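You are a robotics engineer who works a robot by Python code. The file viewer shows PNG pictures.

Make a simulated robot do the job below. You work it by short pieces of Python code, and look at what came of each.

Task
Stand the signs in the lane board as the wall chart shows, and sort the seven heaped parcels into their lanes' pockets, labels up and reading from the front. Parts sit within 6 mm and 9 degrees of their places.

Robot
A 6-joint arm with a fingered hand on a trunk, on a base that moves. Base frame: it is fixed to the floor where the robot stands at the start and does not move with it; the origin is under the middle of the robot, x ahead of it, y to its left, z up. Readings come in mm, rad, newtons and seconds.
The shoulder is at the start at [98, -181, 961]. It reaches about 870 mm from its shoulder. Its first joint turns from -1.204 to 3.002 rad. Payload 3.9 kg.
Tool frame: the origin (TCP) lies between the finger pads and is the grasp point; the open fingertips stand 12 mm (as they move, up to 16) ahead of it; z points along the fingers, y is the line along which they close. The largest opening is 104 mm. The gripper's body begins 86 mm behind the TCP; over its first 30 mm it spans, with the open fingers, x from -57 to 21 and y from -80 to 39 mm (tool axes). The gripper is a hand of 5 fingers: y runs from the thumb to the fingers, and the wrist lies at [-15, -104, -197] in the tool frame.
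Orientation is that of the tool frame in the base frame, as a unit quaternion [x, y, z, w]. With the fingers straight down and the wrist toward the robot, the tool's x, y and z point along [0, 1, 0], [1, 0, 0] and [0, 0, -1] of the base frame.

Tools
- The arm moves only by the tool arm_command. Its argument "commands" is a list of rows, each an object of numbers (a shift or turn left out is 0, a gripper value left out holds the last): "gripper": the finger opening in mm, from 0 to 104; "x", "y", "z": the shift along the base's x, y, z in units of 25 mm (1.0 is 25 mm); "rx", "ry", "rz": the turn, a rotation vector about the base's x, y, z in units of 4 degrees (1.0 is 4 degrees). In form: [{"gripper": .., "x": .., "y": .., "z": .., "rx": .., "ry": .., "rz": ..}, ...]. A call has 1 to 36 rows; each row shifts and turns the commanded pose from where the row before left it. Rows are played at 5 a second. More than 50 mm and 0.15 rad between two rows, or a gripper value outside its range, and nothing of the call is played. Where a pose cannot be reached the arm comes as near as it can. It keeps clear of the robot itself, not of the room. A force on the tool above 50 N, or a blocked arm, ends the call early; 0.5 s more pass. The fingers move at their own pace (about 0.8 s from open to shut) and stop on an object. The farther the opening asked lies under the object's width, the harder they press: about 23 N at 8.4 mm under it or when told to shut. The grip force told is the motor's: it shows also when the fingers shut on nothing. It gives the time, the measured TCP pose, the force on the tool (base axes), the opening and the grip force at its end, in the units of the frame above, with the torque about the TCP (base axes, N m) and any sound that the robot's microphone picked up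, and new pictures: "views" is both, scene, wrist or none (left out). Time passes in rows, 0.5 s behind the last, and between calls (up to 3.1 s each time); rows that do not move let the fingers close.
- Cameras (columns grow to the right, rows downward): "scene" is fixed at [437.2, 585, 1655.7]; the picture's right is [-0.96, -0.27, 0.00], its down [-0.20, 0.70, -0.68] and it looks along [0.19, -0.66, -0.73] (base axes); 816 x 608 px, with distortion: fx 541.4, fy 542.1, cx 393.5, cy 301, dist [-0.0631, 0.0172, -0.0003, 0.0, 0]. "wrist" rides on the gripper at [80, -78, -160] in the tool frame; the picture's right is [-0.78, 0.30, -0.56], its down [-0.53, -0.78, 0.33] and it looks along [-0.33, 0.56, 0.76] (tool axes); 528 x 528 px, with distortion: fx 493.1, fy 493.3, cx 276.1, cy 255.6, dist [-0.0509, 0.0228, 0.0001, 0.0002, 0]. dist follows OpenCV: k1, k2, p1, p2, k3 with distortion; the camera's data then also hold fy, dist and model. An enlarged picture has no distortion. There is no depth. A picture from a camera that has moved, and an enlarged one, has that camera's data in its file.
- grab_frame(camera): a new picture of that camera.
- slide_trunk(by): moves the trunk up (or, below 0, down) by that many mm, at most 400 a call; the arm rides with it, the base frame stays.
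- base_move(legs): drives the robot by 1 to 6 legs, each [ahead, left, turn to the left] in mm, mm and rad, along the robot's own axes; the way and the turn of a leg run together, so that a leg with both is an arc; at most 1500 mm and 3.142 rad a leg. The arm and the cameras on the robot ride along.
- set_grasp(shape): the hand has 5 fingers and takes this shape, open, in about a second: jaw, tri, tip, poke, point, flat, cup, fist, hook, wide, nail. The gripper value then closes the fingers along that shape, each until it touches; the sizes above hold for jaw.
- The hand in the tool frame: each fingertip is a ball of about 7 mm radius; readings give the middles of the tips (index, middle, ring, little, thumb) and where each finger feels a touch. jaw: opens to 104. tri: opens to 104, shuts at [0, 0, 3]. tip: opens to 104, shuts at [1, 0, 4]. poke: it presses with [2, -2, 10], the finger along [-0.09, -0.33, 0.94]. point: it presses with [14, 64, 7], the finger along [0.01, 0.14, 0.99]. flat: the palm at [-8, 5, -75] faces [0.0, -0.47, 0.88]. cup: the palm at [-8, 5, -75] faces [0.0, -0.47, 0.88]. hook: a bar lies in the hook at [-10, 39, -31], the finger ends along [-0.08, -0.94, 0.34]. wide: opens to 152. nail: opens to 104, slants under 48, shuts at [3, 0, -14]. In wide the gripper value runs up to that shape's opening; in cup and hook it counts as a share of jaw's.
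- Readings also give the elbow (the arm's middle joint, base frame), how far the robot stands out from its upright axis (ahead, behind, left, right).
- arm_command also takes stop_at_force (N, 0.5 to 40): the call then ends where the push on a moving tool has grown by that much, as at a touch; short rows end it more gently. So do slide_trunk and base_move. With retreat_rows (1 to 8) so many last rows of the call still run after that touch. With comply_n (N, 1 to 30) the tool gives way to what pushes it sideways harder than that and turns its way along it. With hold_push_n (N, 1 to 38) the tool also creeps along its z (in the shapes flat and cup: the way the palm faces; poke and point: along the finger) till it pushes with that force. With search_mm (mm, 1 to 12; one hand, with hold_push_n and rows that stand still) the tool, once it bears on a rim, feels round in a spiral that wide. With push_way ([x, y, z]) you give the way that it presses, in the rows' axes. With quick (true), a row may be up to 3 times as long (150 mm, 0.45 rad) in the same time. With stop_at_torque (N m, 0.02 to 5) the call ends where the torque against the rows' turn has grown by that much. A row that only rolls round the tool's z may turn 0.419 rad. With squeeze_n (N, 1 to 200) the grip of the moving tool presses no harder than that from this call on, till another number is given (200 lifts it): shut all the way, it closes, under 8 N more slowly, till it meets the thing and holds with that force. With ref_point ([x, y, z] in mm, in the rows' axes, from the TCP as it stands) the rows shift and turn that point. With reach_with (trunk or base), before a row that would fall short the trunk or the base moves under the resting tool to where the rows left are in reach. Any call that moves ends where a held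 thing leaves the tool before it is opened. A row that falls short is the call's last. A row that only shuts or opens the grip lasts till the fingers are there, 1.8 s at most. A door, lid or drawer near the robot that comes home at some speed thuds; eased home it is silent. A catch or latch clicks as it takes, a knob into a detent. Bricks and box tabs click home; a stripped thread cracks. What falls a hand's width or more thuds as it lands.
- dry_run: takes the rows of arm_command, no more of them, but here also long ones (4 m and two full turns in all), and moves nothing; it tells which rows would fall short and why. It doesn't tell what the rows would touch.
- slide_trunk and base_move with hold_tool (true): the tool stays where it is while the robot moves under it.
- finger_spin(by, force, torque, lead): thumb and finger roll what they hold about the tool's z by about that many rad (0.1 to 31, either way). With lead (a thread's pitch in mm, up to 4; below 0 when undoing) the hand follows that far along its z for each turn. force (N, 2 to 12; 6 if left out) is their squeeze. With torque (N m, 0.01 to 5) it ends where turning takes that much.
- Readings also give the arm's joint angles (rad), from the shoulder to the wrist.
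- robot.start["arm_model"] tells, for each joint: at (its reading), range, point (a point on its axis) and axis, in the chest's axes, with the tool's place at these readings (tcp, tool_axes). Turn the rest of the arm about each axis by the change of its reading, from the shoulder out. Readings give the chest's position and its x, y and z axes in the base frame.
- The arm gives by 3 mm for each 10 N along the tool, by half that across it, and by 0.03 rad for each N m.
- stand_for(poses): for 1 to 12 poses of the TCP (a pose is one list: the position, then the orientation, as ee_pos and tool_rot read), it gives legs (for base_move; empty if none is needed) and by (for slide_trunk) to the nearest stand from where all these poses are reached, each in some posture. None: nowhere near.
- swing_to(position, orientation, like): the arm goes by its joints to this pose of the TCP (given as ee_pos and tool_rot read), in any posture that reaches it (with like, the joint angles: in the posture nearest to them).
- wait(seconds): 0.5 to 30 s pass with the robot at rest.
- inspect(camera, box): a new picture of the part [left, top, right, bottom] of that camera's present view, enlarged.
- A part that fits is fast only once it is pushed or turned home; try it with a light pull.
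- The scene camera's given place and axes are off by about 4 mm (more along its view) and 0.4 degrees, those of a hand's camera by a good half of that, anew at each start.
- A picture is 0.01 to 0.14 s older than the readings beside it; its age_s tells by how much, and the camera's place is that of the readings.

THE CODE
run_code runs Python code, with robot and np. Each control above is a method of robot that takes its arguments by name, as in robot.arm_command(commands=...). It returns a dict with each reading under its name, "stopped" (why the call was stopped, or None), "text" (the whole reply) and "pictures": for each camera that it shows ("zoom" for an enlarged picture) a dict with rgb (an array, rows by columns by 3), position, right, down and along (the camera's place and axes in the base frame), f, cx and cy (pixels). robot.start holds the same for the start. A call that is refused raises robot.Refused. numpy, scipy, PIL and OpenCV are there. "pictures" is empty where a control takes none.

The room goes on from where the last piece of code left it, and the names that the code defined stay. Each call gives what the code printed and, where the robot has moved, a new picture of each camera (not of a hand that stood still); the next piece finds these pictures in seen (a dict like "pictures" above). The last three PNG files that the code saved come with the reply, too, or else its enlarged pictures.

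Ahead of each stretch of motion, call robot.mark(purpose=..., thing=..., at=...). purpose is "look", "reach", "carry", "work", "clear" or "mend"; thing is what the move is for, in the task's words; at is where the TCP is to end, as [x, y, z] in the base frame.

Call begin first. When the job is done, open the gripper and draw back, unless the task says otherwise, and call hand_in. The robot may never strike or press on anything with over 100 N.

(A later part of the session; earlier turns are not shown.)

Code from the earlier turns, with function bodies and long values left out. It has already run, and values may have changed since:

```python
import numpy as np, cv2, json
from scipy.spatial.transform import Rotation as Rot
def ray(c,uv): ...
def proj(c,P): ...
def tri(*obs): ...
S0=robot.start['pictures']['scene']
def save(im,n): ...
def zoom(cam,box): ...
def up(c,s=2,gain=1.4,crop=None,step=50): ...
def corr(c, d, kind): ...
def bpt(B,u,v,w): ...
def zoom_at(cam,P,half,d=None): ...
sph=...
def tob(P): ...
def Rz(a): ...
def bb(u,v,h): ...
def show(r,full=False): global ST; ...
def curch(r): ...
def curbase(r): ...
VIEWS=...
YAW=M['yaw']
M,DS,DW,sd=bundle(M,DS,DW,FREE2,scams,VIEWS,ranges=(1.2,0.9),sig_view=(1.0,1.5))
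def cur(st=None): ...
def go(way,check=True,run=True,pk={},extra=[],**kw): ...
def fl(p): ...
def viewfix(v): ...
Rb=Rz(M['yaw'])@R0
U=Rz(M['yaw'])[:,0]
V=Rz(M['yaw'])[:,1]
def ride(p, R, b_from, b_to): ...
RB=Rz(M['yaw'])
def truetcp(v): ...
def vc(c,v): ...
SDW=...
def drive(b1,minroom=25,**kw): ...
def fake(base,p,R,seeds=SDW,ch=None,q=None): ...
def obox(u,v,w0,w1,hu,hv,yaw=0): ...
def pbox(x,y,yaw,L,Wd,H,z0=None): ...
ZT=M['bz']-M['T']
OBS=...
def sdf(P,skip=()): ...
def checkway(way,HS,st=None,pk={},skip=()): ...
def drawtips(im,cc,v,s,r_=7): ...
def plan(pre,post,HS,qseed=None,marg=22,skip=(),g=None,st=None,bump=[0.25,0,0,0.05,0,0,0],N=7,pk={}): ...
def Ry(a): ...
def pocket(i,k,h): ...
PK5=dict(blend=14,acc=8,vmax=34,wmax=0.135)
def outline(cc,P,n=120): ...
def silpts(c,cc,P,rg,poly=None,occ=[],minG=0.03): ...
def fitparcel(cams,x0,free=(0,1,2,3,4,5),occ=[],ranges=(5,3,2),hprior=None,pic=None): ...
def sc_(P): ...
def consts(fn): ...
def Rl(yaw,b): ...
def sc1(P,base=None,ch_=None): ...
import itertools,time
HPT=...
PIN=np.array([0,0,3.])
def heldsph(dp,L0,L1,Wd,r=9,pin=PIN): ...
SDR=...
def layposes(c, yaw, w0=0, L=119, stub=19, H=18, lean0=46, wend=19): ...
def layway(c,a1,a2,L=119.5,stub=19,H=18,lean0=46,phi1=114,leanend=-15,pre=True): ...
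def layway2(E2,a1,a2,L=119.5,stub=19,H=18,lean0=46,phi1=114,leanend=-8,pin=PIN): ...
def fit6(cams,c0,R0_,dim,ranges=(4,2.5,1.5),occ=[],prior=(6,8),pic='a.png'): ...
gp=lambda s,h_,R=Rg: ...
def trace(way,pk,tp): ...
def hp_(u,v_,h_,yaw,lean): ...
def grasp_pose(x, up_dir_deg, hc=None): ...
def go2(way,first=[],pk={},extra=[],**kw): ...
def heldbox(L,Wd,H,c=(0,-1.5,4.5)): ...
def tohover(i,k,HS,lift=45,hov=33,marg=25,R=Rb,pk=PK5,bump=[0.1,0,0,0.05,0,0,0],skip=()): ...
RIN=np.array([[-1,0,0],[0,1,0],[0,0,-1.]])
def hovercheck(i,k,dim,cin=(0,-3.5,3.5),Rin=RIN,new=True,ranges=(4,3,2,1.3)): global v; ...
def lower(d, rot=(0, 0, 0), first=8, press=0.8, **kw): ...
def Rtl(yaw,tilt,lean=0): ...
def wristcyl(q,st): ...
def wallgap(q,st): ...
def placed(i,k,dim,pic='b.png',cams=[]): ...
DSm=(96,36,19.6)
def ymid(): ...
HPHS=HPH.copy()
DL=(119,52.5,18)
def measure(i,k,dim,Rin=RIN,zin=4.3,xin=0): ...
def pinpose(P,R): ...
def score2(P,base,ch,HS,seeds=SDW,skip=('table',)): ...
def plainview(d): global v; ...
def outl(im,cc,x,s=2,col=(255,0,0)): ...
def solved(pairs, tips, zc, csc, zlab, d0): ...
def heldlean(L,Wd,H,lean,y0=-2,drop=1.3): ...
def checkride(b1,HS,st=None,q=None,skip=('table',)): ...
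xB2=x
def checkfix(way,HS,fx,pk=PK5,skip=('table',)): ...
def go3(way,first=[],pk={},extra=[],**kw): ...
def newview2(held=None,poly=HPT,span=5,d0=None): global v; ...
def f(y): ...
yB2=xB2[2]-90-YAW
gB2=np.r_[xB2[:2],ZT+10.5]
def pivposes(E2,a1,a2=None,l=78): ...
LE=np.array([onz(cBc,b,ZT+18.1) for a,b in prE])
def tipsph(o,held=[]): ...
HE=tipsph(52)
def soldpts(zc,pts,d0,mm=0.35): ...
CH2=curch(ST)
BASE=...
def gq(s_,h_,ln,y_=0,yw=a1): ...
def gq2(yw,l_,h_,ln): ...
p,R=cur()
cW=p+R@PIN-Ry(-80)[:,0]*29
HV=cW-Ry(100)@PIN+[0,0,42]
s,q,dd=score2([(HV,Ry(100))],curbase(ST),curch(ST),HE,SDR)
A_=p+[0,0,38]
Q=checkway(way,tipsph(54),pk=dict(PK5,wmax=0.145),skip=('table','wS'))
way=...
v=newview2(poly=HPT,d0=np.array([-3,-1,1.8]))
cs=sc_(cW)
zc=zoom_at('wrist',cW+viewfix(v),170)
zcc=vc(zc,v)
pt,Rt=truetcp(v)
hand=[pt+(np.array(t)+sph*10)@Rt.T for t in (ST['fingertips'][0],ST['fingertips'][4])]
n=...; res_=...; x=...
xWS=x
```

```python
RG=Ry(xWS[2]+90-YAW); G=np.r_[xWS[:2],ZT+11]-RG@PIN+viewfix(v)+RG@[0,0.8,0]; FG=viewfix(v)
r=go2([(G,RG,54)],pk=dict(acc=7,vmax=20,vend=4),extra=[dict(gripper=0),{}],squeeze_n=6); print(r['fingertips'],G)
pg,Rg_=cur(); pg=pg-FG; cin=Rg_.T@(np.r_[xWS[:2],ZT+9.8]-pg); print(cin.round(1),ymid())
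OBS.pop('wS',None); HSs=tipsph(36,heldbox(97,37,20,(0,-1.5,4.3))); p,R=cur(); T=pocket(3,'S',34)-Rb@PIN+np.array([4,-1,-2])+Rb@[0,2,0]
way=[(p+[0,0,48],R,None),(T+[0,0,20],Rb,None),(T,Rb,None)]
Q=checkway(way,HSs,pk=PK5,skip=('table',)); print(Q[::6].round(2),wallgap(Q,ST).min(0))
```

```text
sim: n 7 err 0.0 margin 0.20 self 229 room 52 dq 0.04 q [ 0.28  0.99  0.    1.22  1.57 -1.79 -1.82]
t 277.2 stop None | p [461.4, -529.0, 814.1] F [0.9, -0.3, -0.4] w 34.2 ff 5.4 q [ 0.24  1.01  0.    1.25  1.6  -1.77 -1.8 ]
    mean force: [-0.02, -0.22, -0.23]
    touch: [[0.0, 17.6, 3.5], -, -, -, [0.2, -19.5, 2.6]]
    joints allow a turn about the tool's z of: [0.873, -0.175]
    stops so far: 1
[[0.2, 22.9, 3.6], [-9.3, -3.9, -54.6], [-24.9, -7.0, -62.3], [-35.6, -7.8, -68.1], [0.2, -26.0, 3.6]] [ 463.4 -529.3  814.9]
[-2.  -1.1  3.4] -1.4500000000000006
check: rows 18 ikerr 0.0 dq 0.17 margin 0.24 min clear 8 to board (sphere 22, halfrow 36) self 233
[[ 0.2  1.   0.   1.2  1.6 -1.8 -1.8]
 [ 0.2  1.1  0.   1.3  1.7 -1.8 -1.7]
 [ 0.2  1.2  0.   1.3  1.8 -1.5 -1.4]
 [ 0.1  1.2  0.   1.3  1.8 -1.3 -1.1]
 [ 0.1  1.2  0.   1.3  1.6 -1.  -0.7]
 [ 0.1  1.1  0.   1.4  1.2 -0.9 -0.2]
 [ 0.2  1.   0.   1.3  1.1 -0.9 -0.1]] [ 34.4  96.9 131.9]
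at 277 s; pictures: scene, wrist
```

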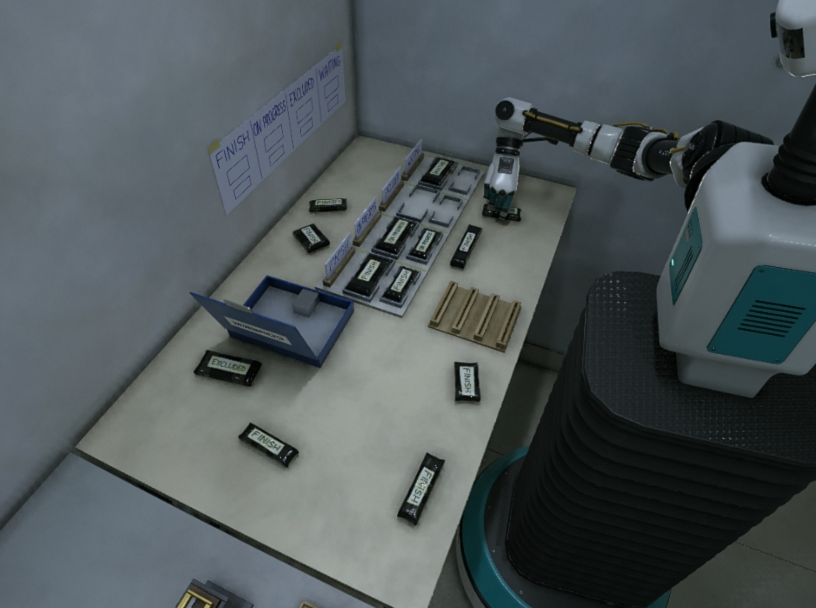

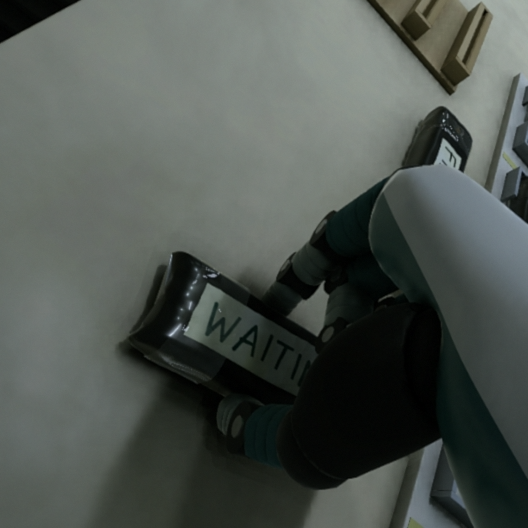

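```python
robot.mark(purpose='carry',thing='WAITING small parcel',at=fl(pocket(3,'S',13)))
r=go(way,pk=PK5); print(r['fingertips'])
cin=np.array([-1.2,ymid(),3.6]); v=newview2((cin,RIN,DSm),poly=HPHS,d0=np.array([-4,1,2.]))
HPH=HPHS; cP,RP,Rt_=hovercheck(3,'S',DSm,cin=cin,new=False,ranges=(3,2,1.3)); pt,Rt=truetcp(v)
d=RB.T@(pt+Rt@cin-pocket(3,'S',9.8)); print('by pinch',d.round(1),np.degrees(RB.T@Rot.from_matrix(Rt@RIN@Rt_.T).as_rotvec()).round(1))
```

```text
sim: n 18 err 0.0 margin 0.23 self 231 room 33 dq 0.17 q [ 0.23  1.    0.    1.28  1.05 -0.96 -0.13]
t 282.0 stop None | p [580.9, -635.5, 848.8] F [-0.7, -1.1, -0.3] w 33.9 ff 6.1 q [ 0.21  1.02  0.    1.3   1.07 -0.95 -0.12]
    touch: [[-0.6, 17.8, 4.0], -, -, -, [-0.3, -19.8, 3.7]]
    joints allow a turn about the tool's z of: [2.094, -0.524]
    stops so far: 1
[[0.2, 22.9, 3.6], [-8.8, -2.5, -58.1], [-25.0, -4.2, -67.0], [-37.0, -4.9, -70.1], [0.2, -26.0, 3.6]]
coarse [ 0.5 -0.5  0.5] 0.91 436 view [-3.6  0.7  2.7 -1.  -1.2  0.5] 514 0.11
fit6 [ 1.3 -0.9 -3.1  2.3  0.8 -0.2] 0.34 125
fix [ 3.6 -0.7 -2.7] offset uvw [ 1.9 -3.3 24.1] rot about u,v,w [2.5 1.  0.1] in hand [-1.9 -0.   6.7]
by pinch [ 0.5 -2.6 27.2] [ 0.4 -0.1  0.3]
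at 282 s; pictures: scene, wrist, a.png
```

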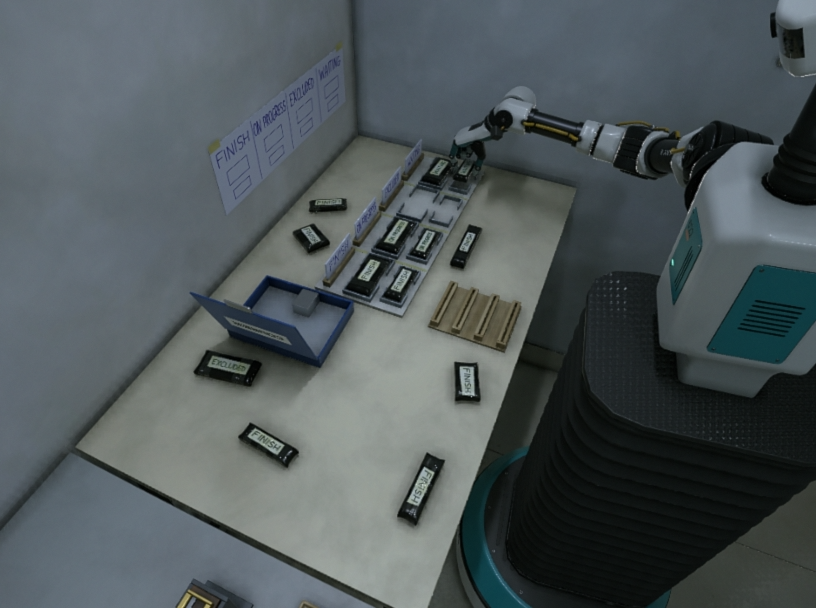

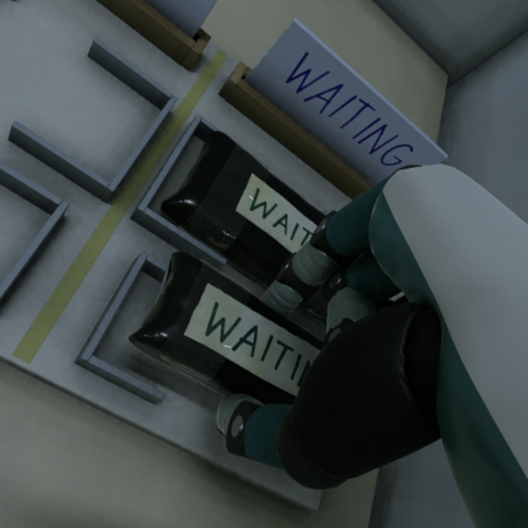

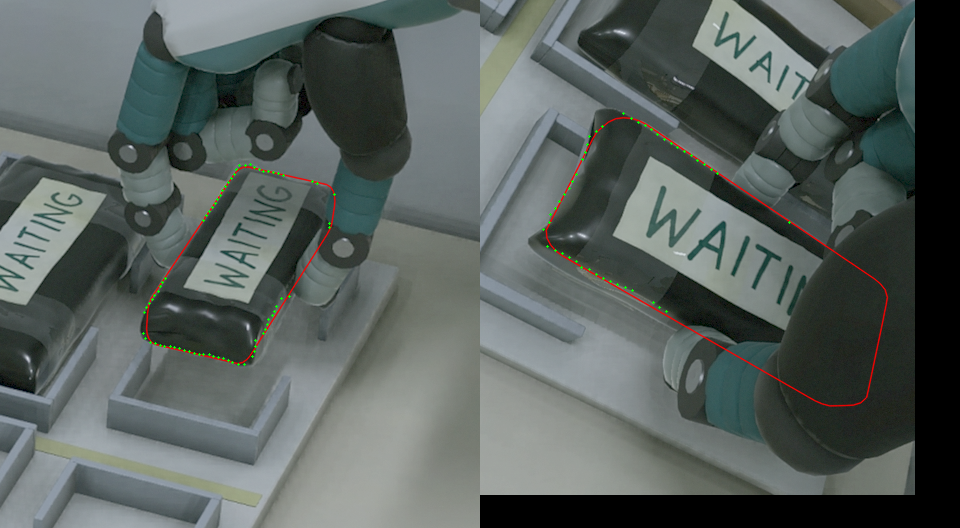

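```python
r=lower((0.6,-2.6,26.3),(0,0,0),first=9,press=0.6)
c1=zoom_at('scene',pocket(3,'S',10),36); save(up(c1,1,1.8),'a.png'); print(tob(cur()[0]))
```

```text
t 284.1 stop stopped in row 8: the force on the tool changed by as much as was asked; the commanded pose now lies on the row's line, as far along as the tool got | p [582.5, -632.5, 824.2] F [0.3, -0.3, 1.2] w 34.1 ff 5.7 q [ 0.23  0.96  0.    1.25  1.04 -0.93 -0.16]
    mean force: [-0.57, 0.28, 3.98]
    touch: [[0.4, 18.3, 3.9], -, -, -, [0.3, -20.3, 2.8]]
    joints allow a turn about the tool's z of: [2.094, -0.524]
    stops so far: 1
    stopped in row 8: the force on the tool changed by as much as was asked; the commanded pose now lies on the row's line, as far along as the tool got
went down 24.6 of 26.3
[ -62.6 -214.3   13.3]
at 284 s; pictures: scene, wrist, a.png
```

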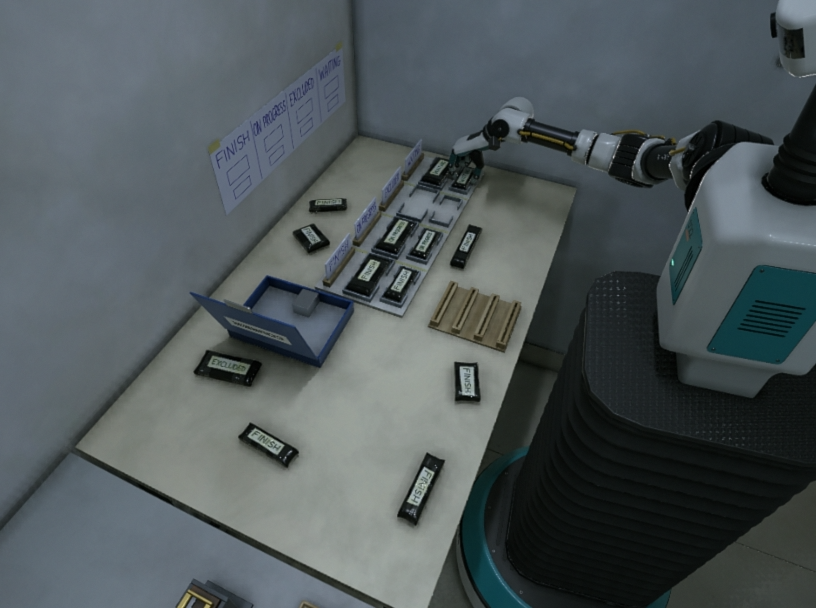

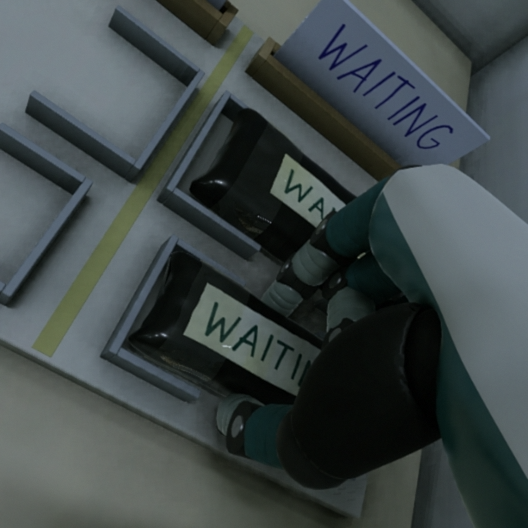

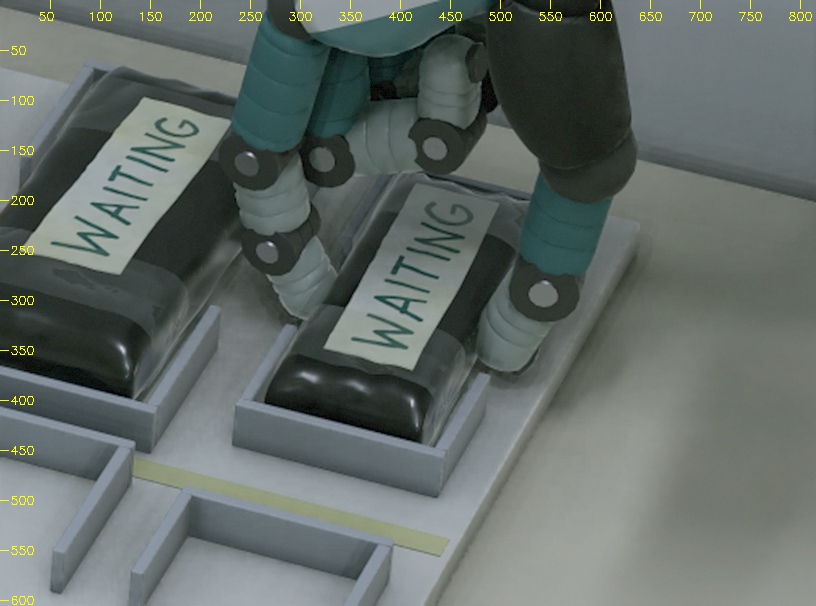

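```python
OBS['pk3S']=obox(M['uS'],-216,0,20,19,49)
cl=zoom_at('scene',bpt(M,92,496,90),100); clc=corr(cl,DS,0); im=up(cl,2,1.6)
c_,hf,R_=OBS['lid']; cr=np.array(list(itertools.product((-1,1),repeat=3)))*hf@R_.T+c_
def drawbox(im,cc,cr,s=2):
    for i in range(8):
        for j in range(i):
            if bin(i^j).count('1')==1: cv2.line(im,tuple(((proj(cc,cr[i])+.25)*8*s).astype(int)),tuple(((proj(cc,cr[j])+.25)*8*s).astype(int)),(255,255,0),1,cv2.LINE_AA,3)
    return im
save(drawbox(im,clc,cr),'a.png'); print(tob(cr).round())
print([ (i,w_['st']['t'],len(w_['cams'])) for i,w_ in enumerate(VIEWS)][-10:], seen.keys())
```

```text
[[-12. 464.  21.]
 [-12. 522. 175.]
 [-12. 470.  19.]
 [-12. 528. 173.]
 [196. 464.  21.]
 [196. 522. 175.]
 [196. 470.  19.]
 [196. 528. 173.]]
[(42, 200.3, 0), (43, 208.7, 4), (44, 210.7, 4), (45, 221.1, 0), (46, 223.3, 0), (47, 234.9, 4), (48, 245.5, 0), (49, 248.1, 0), (50, 273.9, 4), (51, 282.0, 4)] dict_keys(['scene', 'wrist'])
at 284 s; pictures: a.png
```

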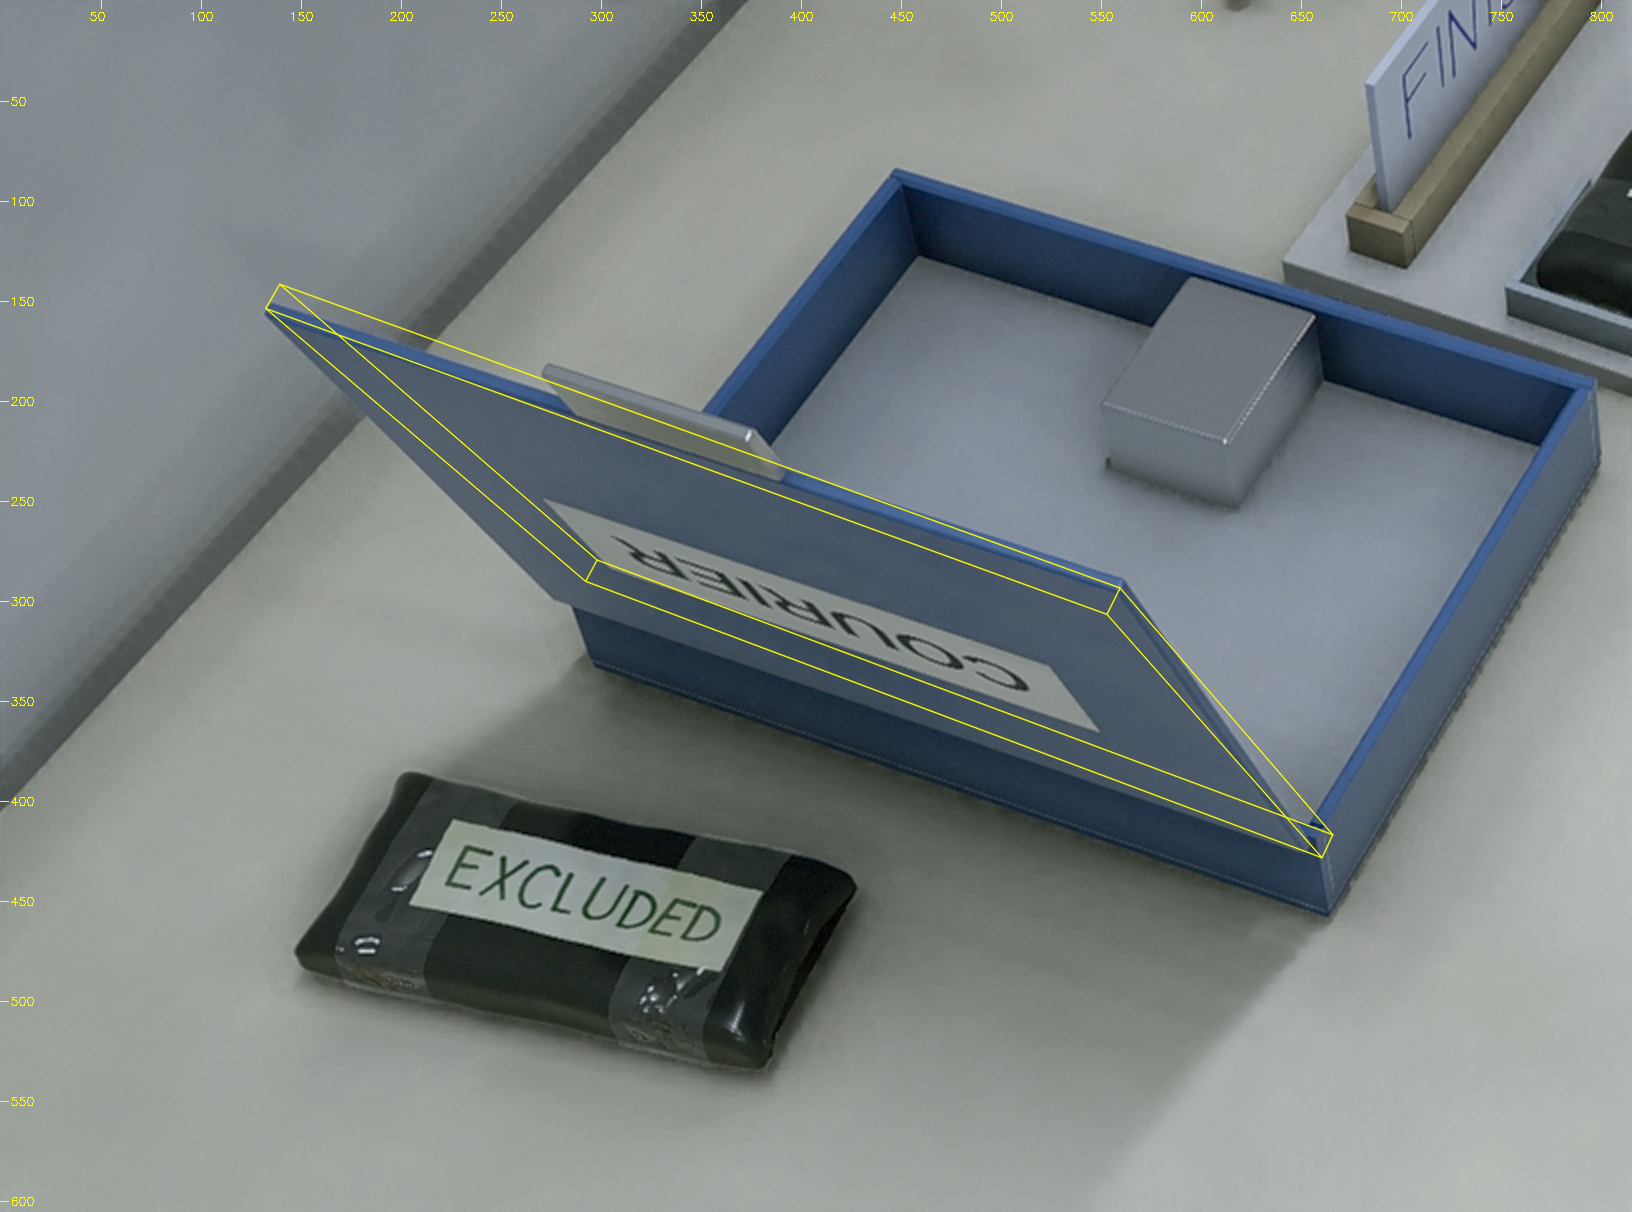

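```python
wnow=robot.grab_frame(camera='wrist')['pictures']['wrist']; p,R=cur()
def oldcam(vw):
    p1,R1=cur(vw['st']); c=dict(wnow); T_=R1@R.T; c['position']=p1+T_@(np.array(wnow['position'])-p)
    for k in('right','down','along'): c[k]=T_@np.array(wnow[k])
    return vc(c,vw)
c48,c49=oldcam(VIEWS[48]),oldcam(VIEWS[49]); LP={}
for nm,obs in dict(topfar=[(clc,(132,156)),(c48,(322,17))],botfar=[(clc,(276,299)),(c48,(298,178)),(c49,(172,120))],lab1=[(clc,(297,278)),(c49,(211,65))],lab2=[(clc,(549,365)),(c49,(490,66))],boxfar=[(clc,(297,332)),(c49,(184,157))],boxnear=[(clc,(665,457)),(c49,(519,163))],tab1=[(clc,(272,184)),(c48,(420,97))],tab2=[(clc,(375,215)),(c48,(491,182))]).items():
    X,e=tri(*obs); LP[nm]=X; print(nm,tob(X).round(1),e)
Pl=np.array([LP[k] for k in('topfar','botfar','lab1','lab2')]); n_=np.linalg.svd(Pl-Pl.mean(0))[2][2]; n_*=np.sign(n_@V); print('normal',(RB.T@n_).round(3),((Pl-Pl.mean(0))@n_).round(1))
o,dv_=ray(clc,(560,292)); X=o+dv_[0]*((Pl.mean(0)-o)@n_)/(dv_[0]@n_); print('top near',tob(X).round(1)); LP['topnear']=X
c0_=corr(S0,DS,0); s_now=robot.grab_frame(camera='scene')['pictures']['scene']
save(np.hstack([up(S0,3,1.4,crop=(170,260,370,390),step=0),up(s_now,3,1.4,crop=(170,260,370,390),step=0)]),'a.png')
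```

```text
topfar [190.4 531.4 177.2] [1.0, 1.0]
botfar [191.1 485.6  29.2] [1.8, 3.8, 2.3]
lab1 [159.6 495.8  72.6] [1.2, 1.2]
lab2 [ 28.5 490.3  69.9] [0.1, 0.1]
boxfar [198.1 474.5  -8.9] [0.8, 0.8]
boxnear [ -9.2 466.5  -9. ] [0.6, 0.6]
tab1 [115.  531.8 193.4] [0.2, 0.2]
tab2 [ 66.5 529.4 193.6] [0.5, 0.5]
normal [-0.   1.  -0.3] [ 0.3  0.6 -1.1  0.2]
top near [-11.4 520.7 174.2]
at 284 s; pictures: a.png
```

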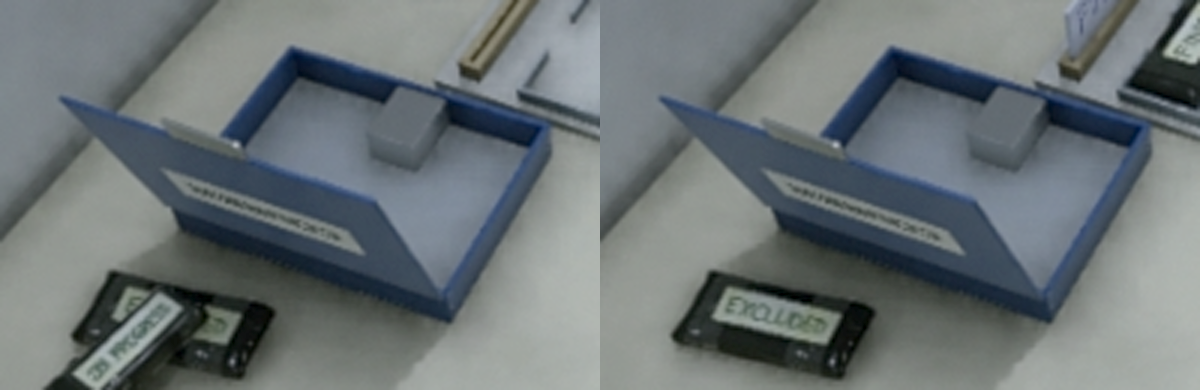

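```python
eu=np.cross(n_,[0,0,1.]); eu/=np.linalg.norm(eu); eu*=np.sign(eu@U); ew=np.cross(eu,n_); Rlid=np.c_[eu,n_,ew]; o_=Pl.mean(0)
def lidbox(a0,a1_,b0,b1_,t0,t1): return (o_+Rlid@[(a0+a1_)/2,(t0+t1)/2,(b0+b1_)/2],np.abs([(a1_-a0)/2,(t1-t0)/2,(b1_-b0)/2]),Rlid)
L_={k:(LP[k]-o_)@Rlid for k in LP}; print({k:L_[k].round() .tolist() for k in L_})
OBS['lid']=lidbox(L_['topnear'][0]-2,L_['topfar'][0]+4,L_['botfar'][2]-2,L_['topfar'][2]+1,-4,0.5)
OBS['tab']=lidbox(L_['tab2'][0]-2,L_['tab1'][0]+2,L_['topfar'][2]-5,L_['tab1'][2]+2,-8,0)
OBS['box']=obox(95,392,-8,26,106,80,2.2)
def score2(P,base,ch,HS,seeds=SDW,skip=('table',),_s=score2): return _s(P,base,ch,HS,seeds,skip)
HE=tipsph(64); HE[3]=(5,42,-38,9); b8=bb(-585,512,50)
for dy,tilt,lean in itertools.product((0,-6),(0,-4),(-26,-15,-5)):
    R_=Rtl(yB2+dy,tilt,lean); P_=gB2+[0,0,0.7]+Rz(xB2[2])@[5,0,0]-R_@PIN; S_=P_+HE[:,:3]@R_.T
    D=sdf(S_,[n for n in OBS if n not in('lid','box','tab')]).min(1)-HE[:,3]; s,q,dd=score2([(P_,R_)],b8,CH2,HE); print(dy,tilt,lean,D.min().round(1),D.argmin(),np.sort(D)[1].round(1),dd[0].round(),q[0].round(2))
```

```text
{'topfar': [49.0, 0.0, 94.0], 'botfar': [48.0, 1.0, -61.0], 'lab1': [17.0, -1.0, -16.0], 'lab2': [-114.0, 0.0, -18.0], 'boxfar': [54.0, 1.0, -100.0], 'boxnear': [-153.0, 3.0, -100.0], 'tab1': [-26.0, -1.0, 111.0], 'tab2': [-74.0, -1.0, 111.0], 'topnear': [-153.0, 0.0, 91.0]}
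0 0 -26 2.9 7 4.0 [96.  3. 86.] [ 0.6  0.3  0.   1.  -0.5 -1.6  2.2]
0 0 -15 2.3 7 3.5 [118.   2.  73.] [ 0.7  0.3  0.   0.9 -0.4 -1.6  2.1]
0 0 -5 2.6 7 2.8 [146.   3.  34.] [ 0.9  0.4  0.   0.6 -0.4 -1.6  2. ]
0 -4 -26 8.0 7 8.2 [96.  8. 85.] [ 0.6  0.3  0.   0.9 -0.6 -1.6  2.3]
0 -4 -15 7.4 7 8.6 [119.   7.  74.] [ 0.7  0.3  0.   0.8 -0.5 -1.6  2.1]
0 -4 -5 7.7 7 8.0 [151.   8.  10.] [ 0.9  0.3  0.   0.5 -0.5 -1.6  2. ]
-6 0 -26 6.7 6 7.4 [101.   7.  79.] [ 0.6  0.3  0.   0.9 -0.5 -1.6  2.3]
-6 0 -15 5.4 7 5.8 [126.   5.  69.] [ 0.8  0.3  0.   0.8 -0.4 -1.7  2.2]
-6 0 -5 4.3 7 5.7 [164.   4.  -4.] [ 1.   0.3  0.   0.4 -0.4 -1.6  2.1]
-6 -4 -26 9.4 3 11.9 [103.   9.  79.] [ 0.7  0.3  0.   0.8 -0.6 -1.6  2.4]
-6 -4 -15 9.0 3 10.6 [129.   9.  47.] [ 0.8  0.3  0.   0.6 -0.5 -1.6  2.2]
-6 -4 -5 9.0 3 9.5 [186.   9. -61.] [ 1.1  0.3  0.   0.1 -0.5 -1.5  2.2]
at 284 s; pictures: none, as the robot has not moved
```

```python
RG2=Rtl(yB2-5,-4,-26); pB2=gB2+[0,0,0.6]+Rz(xB2[2])@[4,0,0]; G2_=pB2-RG2@PIN
pr,Rr=ride(bpt(M,50,630,228),Rl(-45,-22),b8,curbase(ST)); print(tob(pr))
p,R=cur(); way=[(p+[0,0,48],R,46),(pr,Rr,64)]
Q=checkway(way,tipsph(46),pk=PK5,skip=('table','pk3S','board')); print(Q[::5].round(2)); checkride(b8,HE,q=Q[-1])
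pe,Re=ride(pr,Rr,curbase(ST),b8); stf=fake(b8,pe,Re,ch=CH2,q=Q[-1])
way2=[(G2_+[0,0,110]+V*60-U*30,Rtl(yB2,-3,-25),64),(G2_+[0,0,38]+V*20,RG2,64)]
Q2=checkway(way2,HE,st=stf,pk=PK5,skip=('table',)); print(Q2[::5].round(2))
```

```text
[-60.   -7.3 228. ]
check: rows 17 ikerr 7.4 dq 0.29 margin 0.00 min clear 4 to pk3L (sphere 0, halfrow 2) self 90
[[ 0.2  1.   0.   1.2  1.  -0.9 -0.2]
 [ 0.2  1.   0.   1.3  1.1 -1.  -0.1]
 [ 0.   1.2  0.   1.6  0.9 -0.9  0.5]
 [-0.   1.1  0.   1.8  0.6 -1.1  1.1]
 [ 0.2  0.9  0.   1.9  0.3 -1.5  1.3]
 [ 0.4  0.6  0.   1.9 -0.  -1.8  1.3]
 [ 0.6  0.3  0.   1.9 -0.4 -2.   1.3]]
ride: clear 28 to tab (sphere 0) at 0.90 leg 44 column 48
check: rows 11 ikerr 4.1 dq 0.16 margin 0.00 min clear 17 to lid (sphere 3, halfrow 22) self 85
[[ 0.6  0.3  0.   1.8 -0.5 -2.   1.4]
 [ 0.6  0.2  0.   1.7 -0.5 -2.   1.5]
 [ 0.7  0.2  0.   1.4 -0.6 -1.9  1.8]
 [ 0.7  0.2  0.   1.1 -0.6 -1.8  2.1]
 [ 0.7  0.3  0.   0.9 -0.6 -1.7  2.3]]
at 284 s; pictures: none, as the robot has not moved
```

```python
for yw,ln,tl in((-45,-32,0),(-35,-30,0),(-45,-32,-8),(-55,-38,-8),(-35,-26,-10)):
    pr,Rr=ride(bpt(M,50,630,228),Rtl(yw,tl,ln),b8,curbase(ST)); way=[(p+[0,0,48],R,46),(pr,Rr,64)]; print(yw,ln,tl)
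    Q=checkway(way,tipsph(46),pk=PK5,skip=('table','pk3S','board','pk3L')); print(Q[-1].round(2),Q[:,1].max().round(2)); checkride(b8,HE,q=Q[-1])
```

```text
-45 -32 0
check: rows 17 ikerr 0.0 dq 0.31 margin 0.08 min clear 65 to wallR (sphere -2, halfrow 1) self 79
[ 0.5  0.3  0.   2.  -0.4 -1.9  1.5] 1.29
ride: clear 25 to tab (sphere 0) at 0.90 leg 44 column 48
-35 -30 0
check: rows 16 ikerr 0.0 dq 0.31 margin 0.09 min clear 65 to wallR (sphere -2, halfrow 1) self 99
[ 0.5  0.4  0.   2.  -0.2 -1.9  1.4] 1.33
ride: clear 26 to tab (sphere 0) at 0.90 leg 44 column 48
-45 -32 -8
check: rows 17 ikerr 0.0 dq 0.34 margin 0.17 min clear 64 to rack (sphere -6, halfrow 34) self 56
[ 0.5  0.2  0.   1.9 -0.7 -1.8  1.5] 1.27
ride: clear 26 to tab (sphere 1) at 0.80 leg 44 column 48
-55 -38 -8
check: rows 19 ikerr 0.0 dq 0.33 margin 0.20 min clear 58 to rack (sphere -6, halfrow 38) self 42
[ 0.5  0.1  0.   1.8 -0.8 -1.8  1.6] 1.3
ride: clear 24 to tab (sphere 1) at 0.80 leg 44 column 48
-35 -26 -10
check: rows 16 ikerr 0.0 dq 0.33 margin 0.16 min clear 65 to wallR (sphere -2, halfrow 1) self 66
[ 0.5  0.2  0.   1.9 -0.6 -1.9  1.3] 1.25
ride: clear 27 to tab (sphere 1) at 0.80 leg 44 column 48
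at 284 s; pictures: none, as the robot has not moved
```

```python
pr,Rr=ride(bpt(M,50,630,228),Rtl(-45,-7,-31),b8,curbase(ST))
way=plan([(p+[0,0,44],R,46)],[(pr,Rr,64)],tipsph(50),marg=25,pk=PK5,bump=[0,0,0,0,0,0,0],g=64,skip=('pk3S',)); Q=checkway(way,tipsph(50),pk=PK5,skip=('table','pk3S','board','pk3L')); trace(way,PK5,PIN)
robot.mark(purpose='reach',thing='EXCLUDED large parcel',at=fl(G2_))
r=go2(way,first=[dict(gripper=46)],pk=PK5)
ims=placed(3,'S',DSm); save(ims[0],'a.png')
c,lg,cg=checkride(b8,HE)
if r and not r['stopped'] and c>22:
    r=drive(b8,minroom=-100); BASE+=1; print(tob(cur()[0]))
```

```text
opt cost 2.6 min clear mid 42 self 60 len 275 [[-54.0, -190.0, 72.0], [-44.0, -153.0, 98.0], [-38.0, -116.0, 130.0], [-39.0, -76.0, 164.0], [-48.0, -35.0, 202.0]]
check: rows 18 ikerr 0.0 dq 0.23 margin 0.14 min clear -11 to board (sphere 1, halfrow 0) self 60
check: rows 18 ikerr 0.0 dq 0.23 margin 0.14 min clear 65 to wallR (sphere -2, halfrow 1) self 60
[ -63. -214.   21.] [ -63. -214.   18.] 46.0
[ -63. -214.   37.] [ -63. -214.   34.] 46.0
[ -61. -209.   58.] [ -61. -209.   55.] 64.0
[ -52. -184.   75.] [ -53. -184.   72.] 64.0
[ -46. -162.   92.] [ -46. -162.   89.] 64.0
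[ -42. -144.  107.] [ -42. -144.  104.] 64.0
[ -39. -127.  120.] [ -39. -128.  117.] 64.0
[ -38. -113.  133.] [ -38. -113.  130.] 64.0
[-38. -98. 145.] [-37. -99. 142.] 64.0
[-38. -85. 157.] [-38. -85. 154.] 64.0
[-40. -72. 168.] [-39. -72. 165.] 64.0
[-42. -60. 179.] [-41. -60. 177.] 64.0
[-45. -47. 191.] [-44. -48. 188.] 64.0
[-48. -35. 202.] [-47. -35. 199.] 64.0
[-52. -24. 212.] [-51. -24. 210.] 64.0
[-56. -15. 220.] [-54. -16. 217.] 64.0
[-59. -10. 225.] [-57. -10. 223.] 64.0
[-60.  -7. 228.] [-58.  -8. 225.] 64.0
sim: n 19 err 0.0 margin 0.15 self 60 room 49 dq 0.23 q [ 0.54  0.19  0.    1.89 -0.65 -1.86  1.46]
t 289.1 stop None | p [615.5, -429.3, 1037.9] F [0.2, 0.3, 0.1] w 64.7 ff 0.0 q [ 0.54  0.19  0.    1.9  -0.66 -1.86  1.46]
    joints allow a turn about the tool's z of: [0.175, -1.396]
    stops so far: 1
lane 3 S du,dv [1.6 1.1] yaw -1.0 0.33 46
ride: clear 26 to tab (sphere 1) at 0.80 leg 44 column 48
drive: room 47 column 48
t 291.9 stop None | p [814.4, 194.0, 1037.6] F [0.2, -0.4, 0.3] w 64.7 ff 0.1 q [ 0.54  0.19  0.    1.9  -0.66 -1.86  1.46]
    stops so far: 1
base at [-585.6  517. ] 50.5
[ 47.9 637.  226.7]
at 292 s; pictures: scene, wrist, a.png
```

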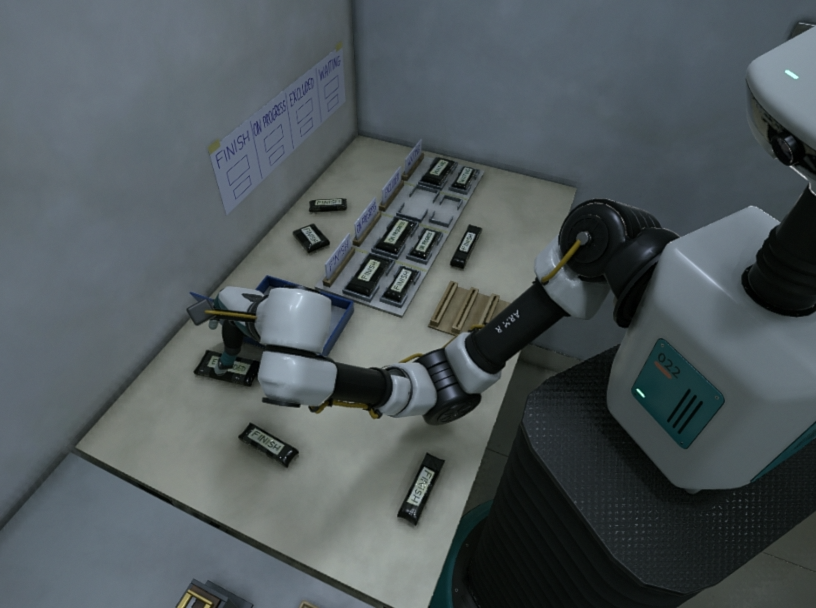

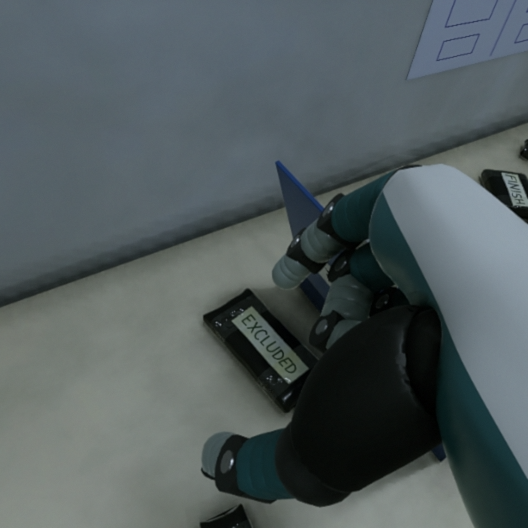

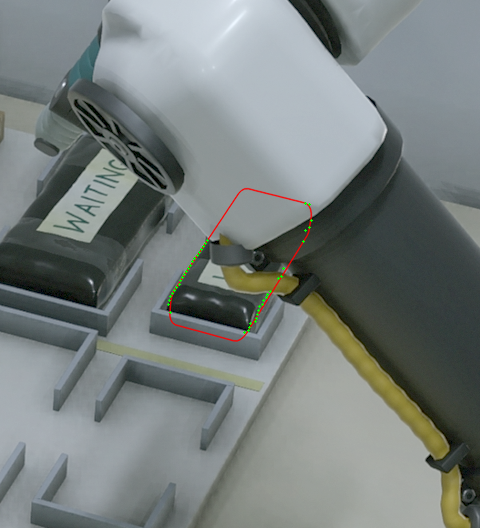

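```python
FB=np.array([3.6,6.4,0.2]); G=G2_+FB
way=[(G+[0,0,110]+V*62-U*30,Rtl(yB2,-4,-26),64),(G+[0,0,38]+V*22,RG2,64)]
Q=checkfix(way,HE,FB); r=go3(way,pk=dict(PK5,vmax=30,vend=5))
v=plainview(-FB); zc=zoom('wrist',[20,150,380,510]); cw=vc(zc,v); im=up(zc,2,2.0); outl(im,cw,xB2,2,(0,255,0))
for P_ in LE: cv2.circle(im,tuple(((proj(cw,P_)+.25)*2).astype(int)),4,(255,0,0),1)
save(drawtips(im,cw,v,2),'a.png')
```

```text
check: rows 11 ikerr 0.0 dq 0.18 margin 0.13 min clear 19 to lid (sphere 3, halfrow 22) self 59
t 294.6 stop None | p [910.9, 117.1, 855.2] F [0.7, 0.6, -0.4] w 64.7 ff 0.0 q [ 0.71  0.29  0.    0.92 -0.59 -1.71  2.29]
    joints allow a turn about the tool's z of: [0.873, -5.061]
    stops so far: 1
at 295 s; pictures: scene, wrist, a.png
```

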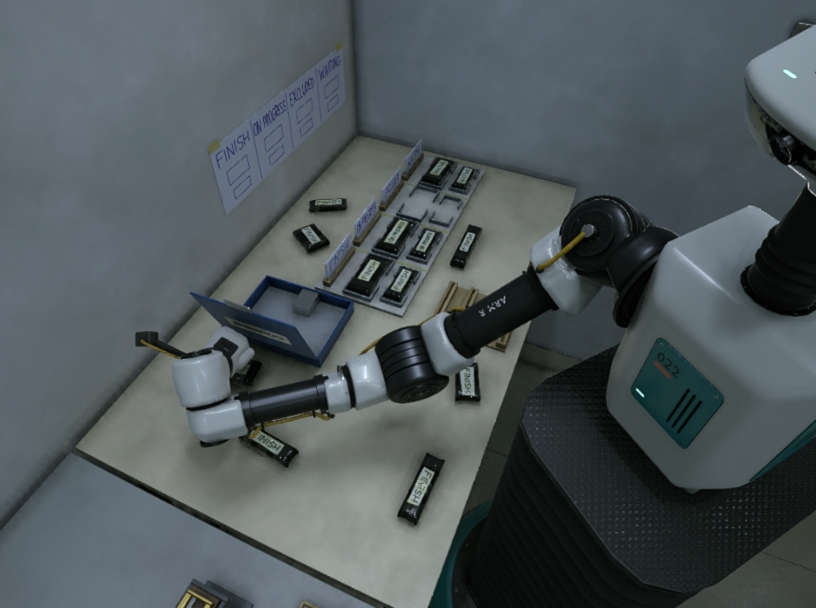

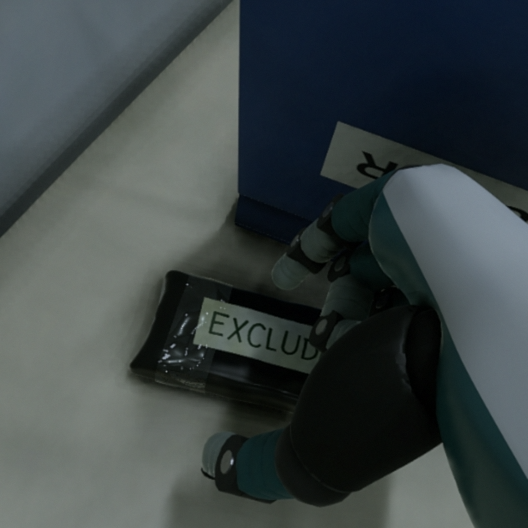

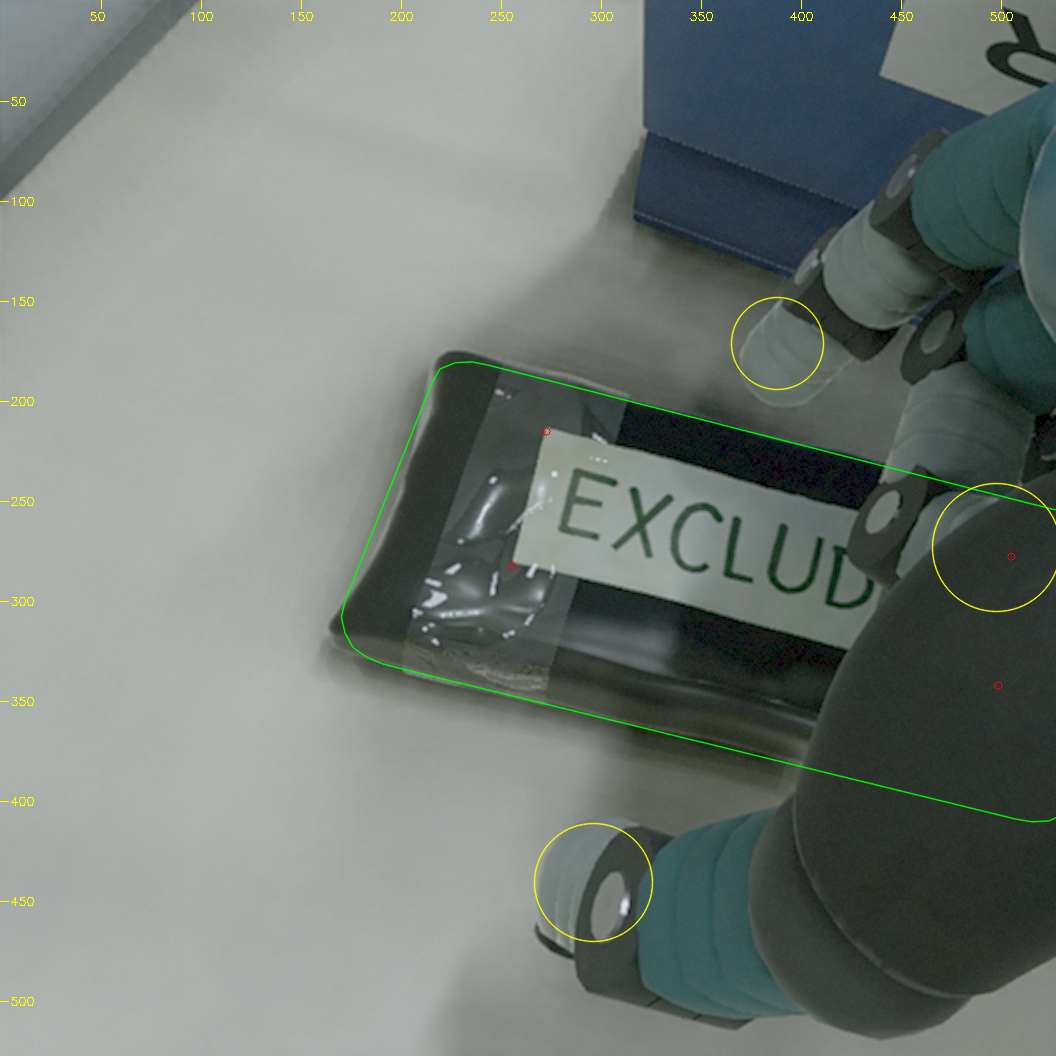

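```python
print('G',G,'G2_',G2_,'FB',FB,'xB2',xB2,'yB2',yB2)
print('RG2',RG2.round(3)); print(cur()); print({k:ST[k] for k in ST if k not in('pictures','text')})
print(PK5, PIN, RIN, DL)
print(list(OBS.keys()))
```

```text
G [906.7  96.8 817. ] G2_ [903.1  90.4 816.8] FB [3.6 6.4 0.2] xB2 [900.4  90.    1.6 119.   52.5  18.  803. ] yB2 -80.13630612307705
RG2 [[ 0.9 -0.1  0.4]
 [-0.1 -1.  -0.1]
 [ 0.4  0.1 -0.9]]
(array([910.9, 117.1, 855.2]), array([[ 0.9, -0.1,  0.4],
       [-0. , -1. , -0.1],
       [ 0.4,  0.1, -0.9]]))
{'stopped': None, 't': 294.6, 'ee_pos': [910.9, 117.1, 855.2], 'tool_rot': [0.974, -0.035, 0.222, 0.041], 'wrist_force': [0.7, 0.6, -0.4], 'moment': [0.02, 0.03, 0.02], 'width': 64.7, 'finger_force': 0.0, 'shape': 'tip', 'fingertips': [[0.3, 39.5, 4.3], [-8.8, -3.0, -46.6], [-24.4, -7.2, -54.8], [-37.0, -8.2, -62.0], [-0.2, -41.6, 2.3]], 'joint angles': [0.707, 0.293, 0.0, 0.916, -0.593, -1.705, 2.292], 'elbow': [535.1, 121.3, 995.6], "joints allow a turn about the tool's z of": [0.873, -5.061], 'trunk travel left (down, up)': [-332.0, 125.0], 'robot x, y, heading': [170.2, 166.5, 0.737], 'stands out': [583.0, 326.0, 296.0, 572.0], 'chest position': [161.8, 148.7, 1227.0], 'chest axes': [[0.7354, 0.6762, -0.0442], [-0.6767, 0.7362, 0.003], [0.0346, 0.0277, 0.999]], 'stops so far': 1}
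{'blend': 14, 'acc': 8, 'vmax': 34, 'wmax': 0.135} [0. 0. 3.] [[-1.  0.  0.]
 [ 0.  1.  0.]
 [ 0.  0. -1.]] (119, 52.5, 18)
['table', 'board', 'rack', 'box', 'lid', 'wallR', 'wallB', 'sign0', 'sign1', 'sign2', 'sign3', 's1', 's2', 's3', 's4', 's6', 's7', 'pk3L', 'pk0S', 'pk1L', 'pk0L', 'B2', 'pk1S', 'pk3S', 'tab']
at 295 s; pictures: none, as the robot has not moved
```

```python
sc=robot.grab_frame(camera='scene')['pictures']['scene']; wr=robot.grab_frame(camera='wrist')['pictures']['wrist']
from PIL import Image
Image.fromarray(sc['rgb']).resize((1632,1216),Image.LANCZOS).save('a.png')
Image.fromarray(wr['rgb']).resize((1056,1056),Image.LANCZOS).save('b.png')
zs=zoom_at('scene',np.array([900,90,830.]),70); Image.fromarray(zs['rgb']).save('c.png')
print(LE, tob(G), tob(cur()[0]))
print({k:OBS[k] for k in ('lid','tab','box','B2')})
```

```text
[[938.   77.3 821.1]
 [936.  102.2 821.1]
 [857.6  76.4 821.1]
 [857.5  99.7 821.1]] [153.2 554.    6.1] [154.5 574.8  44.3]
{'lid': (array([838.2,  53.8, 914.3]), array([104. ,   2.2,  79. ]), array([[ 1. ,  0.1,  0. ],
       [-0.1,  1. ,  0.3],
       [ 0. , -0.3,  1. ]])), 'tab': (array([840.9,  76.7, 995.9]), array([26.3,  4. , 11.8]), array([[ 1. ,  0.1,  0. ],
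       [-0.1,  1. ,  0.3],
       [ 0. , -0.3,  1. ]])), 'box': (array([825.8, -55.2, 819.9]), array([106.,  80.,  17.]), array([[ 1. ,  0.1,  0. ],
       [-0.1,  1. , -0. ],
       [-0. ,  0. ,  1. ]])), 'B2': (array([900.4,  90. , 812. ]), array([59.5, 26.2,  9. ]), array([[ 1., -0.,  0.],
       [ 0.,  1.,  0.],
       [ 0.,  0.,  1.]]))}
at 295 s; pictures: a.png, b.png, c.png
```

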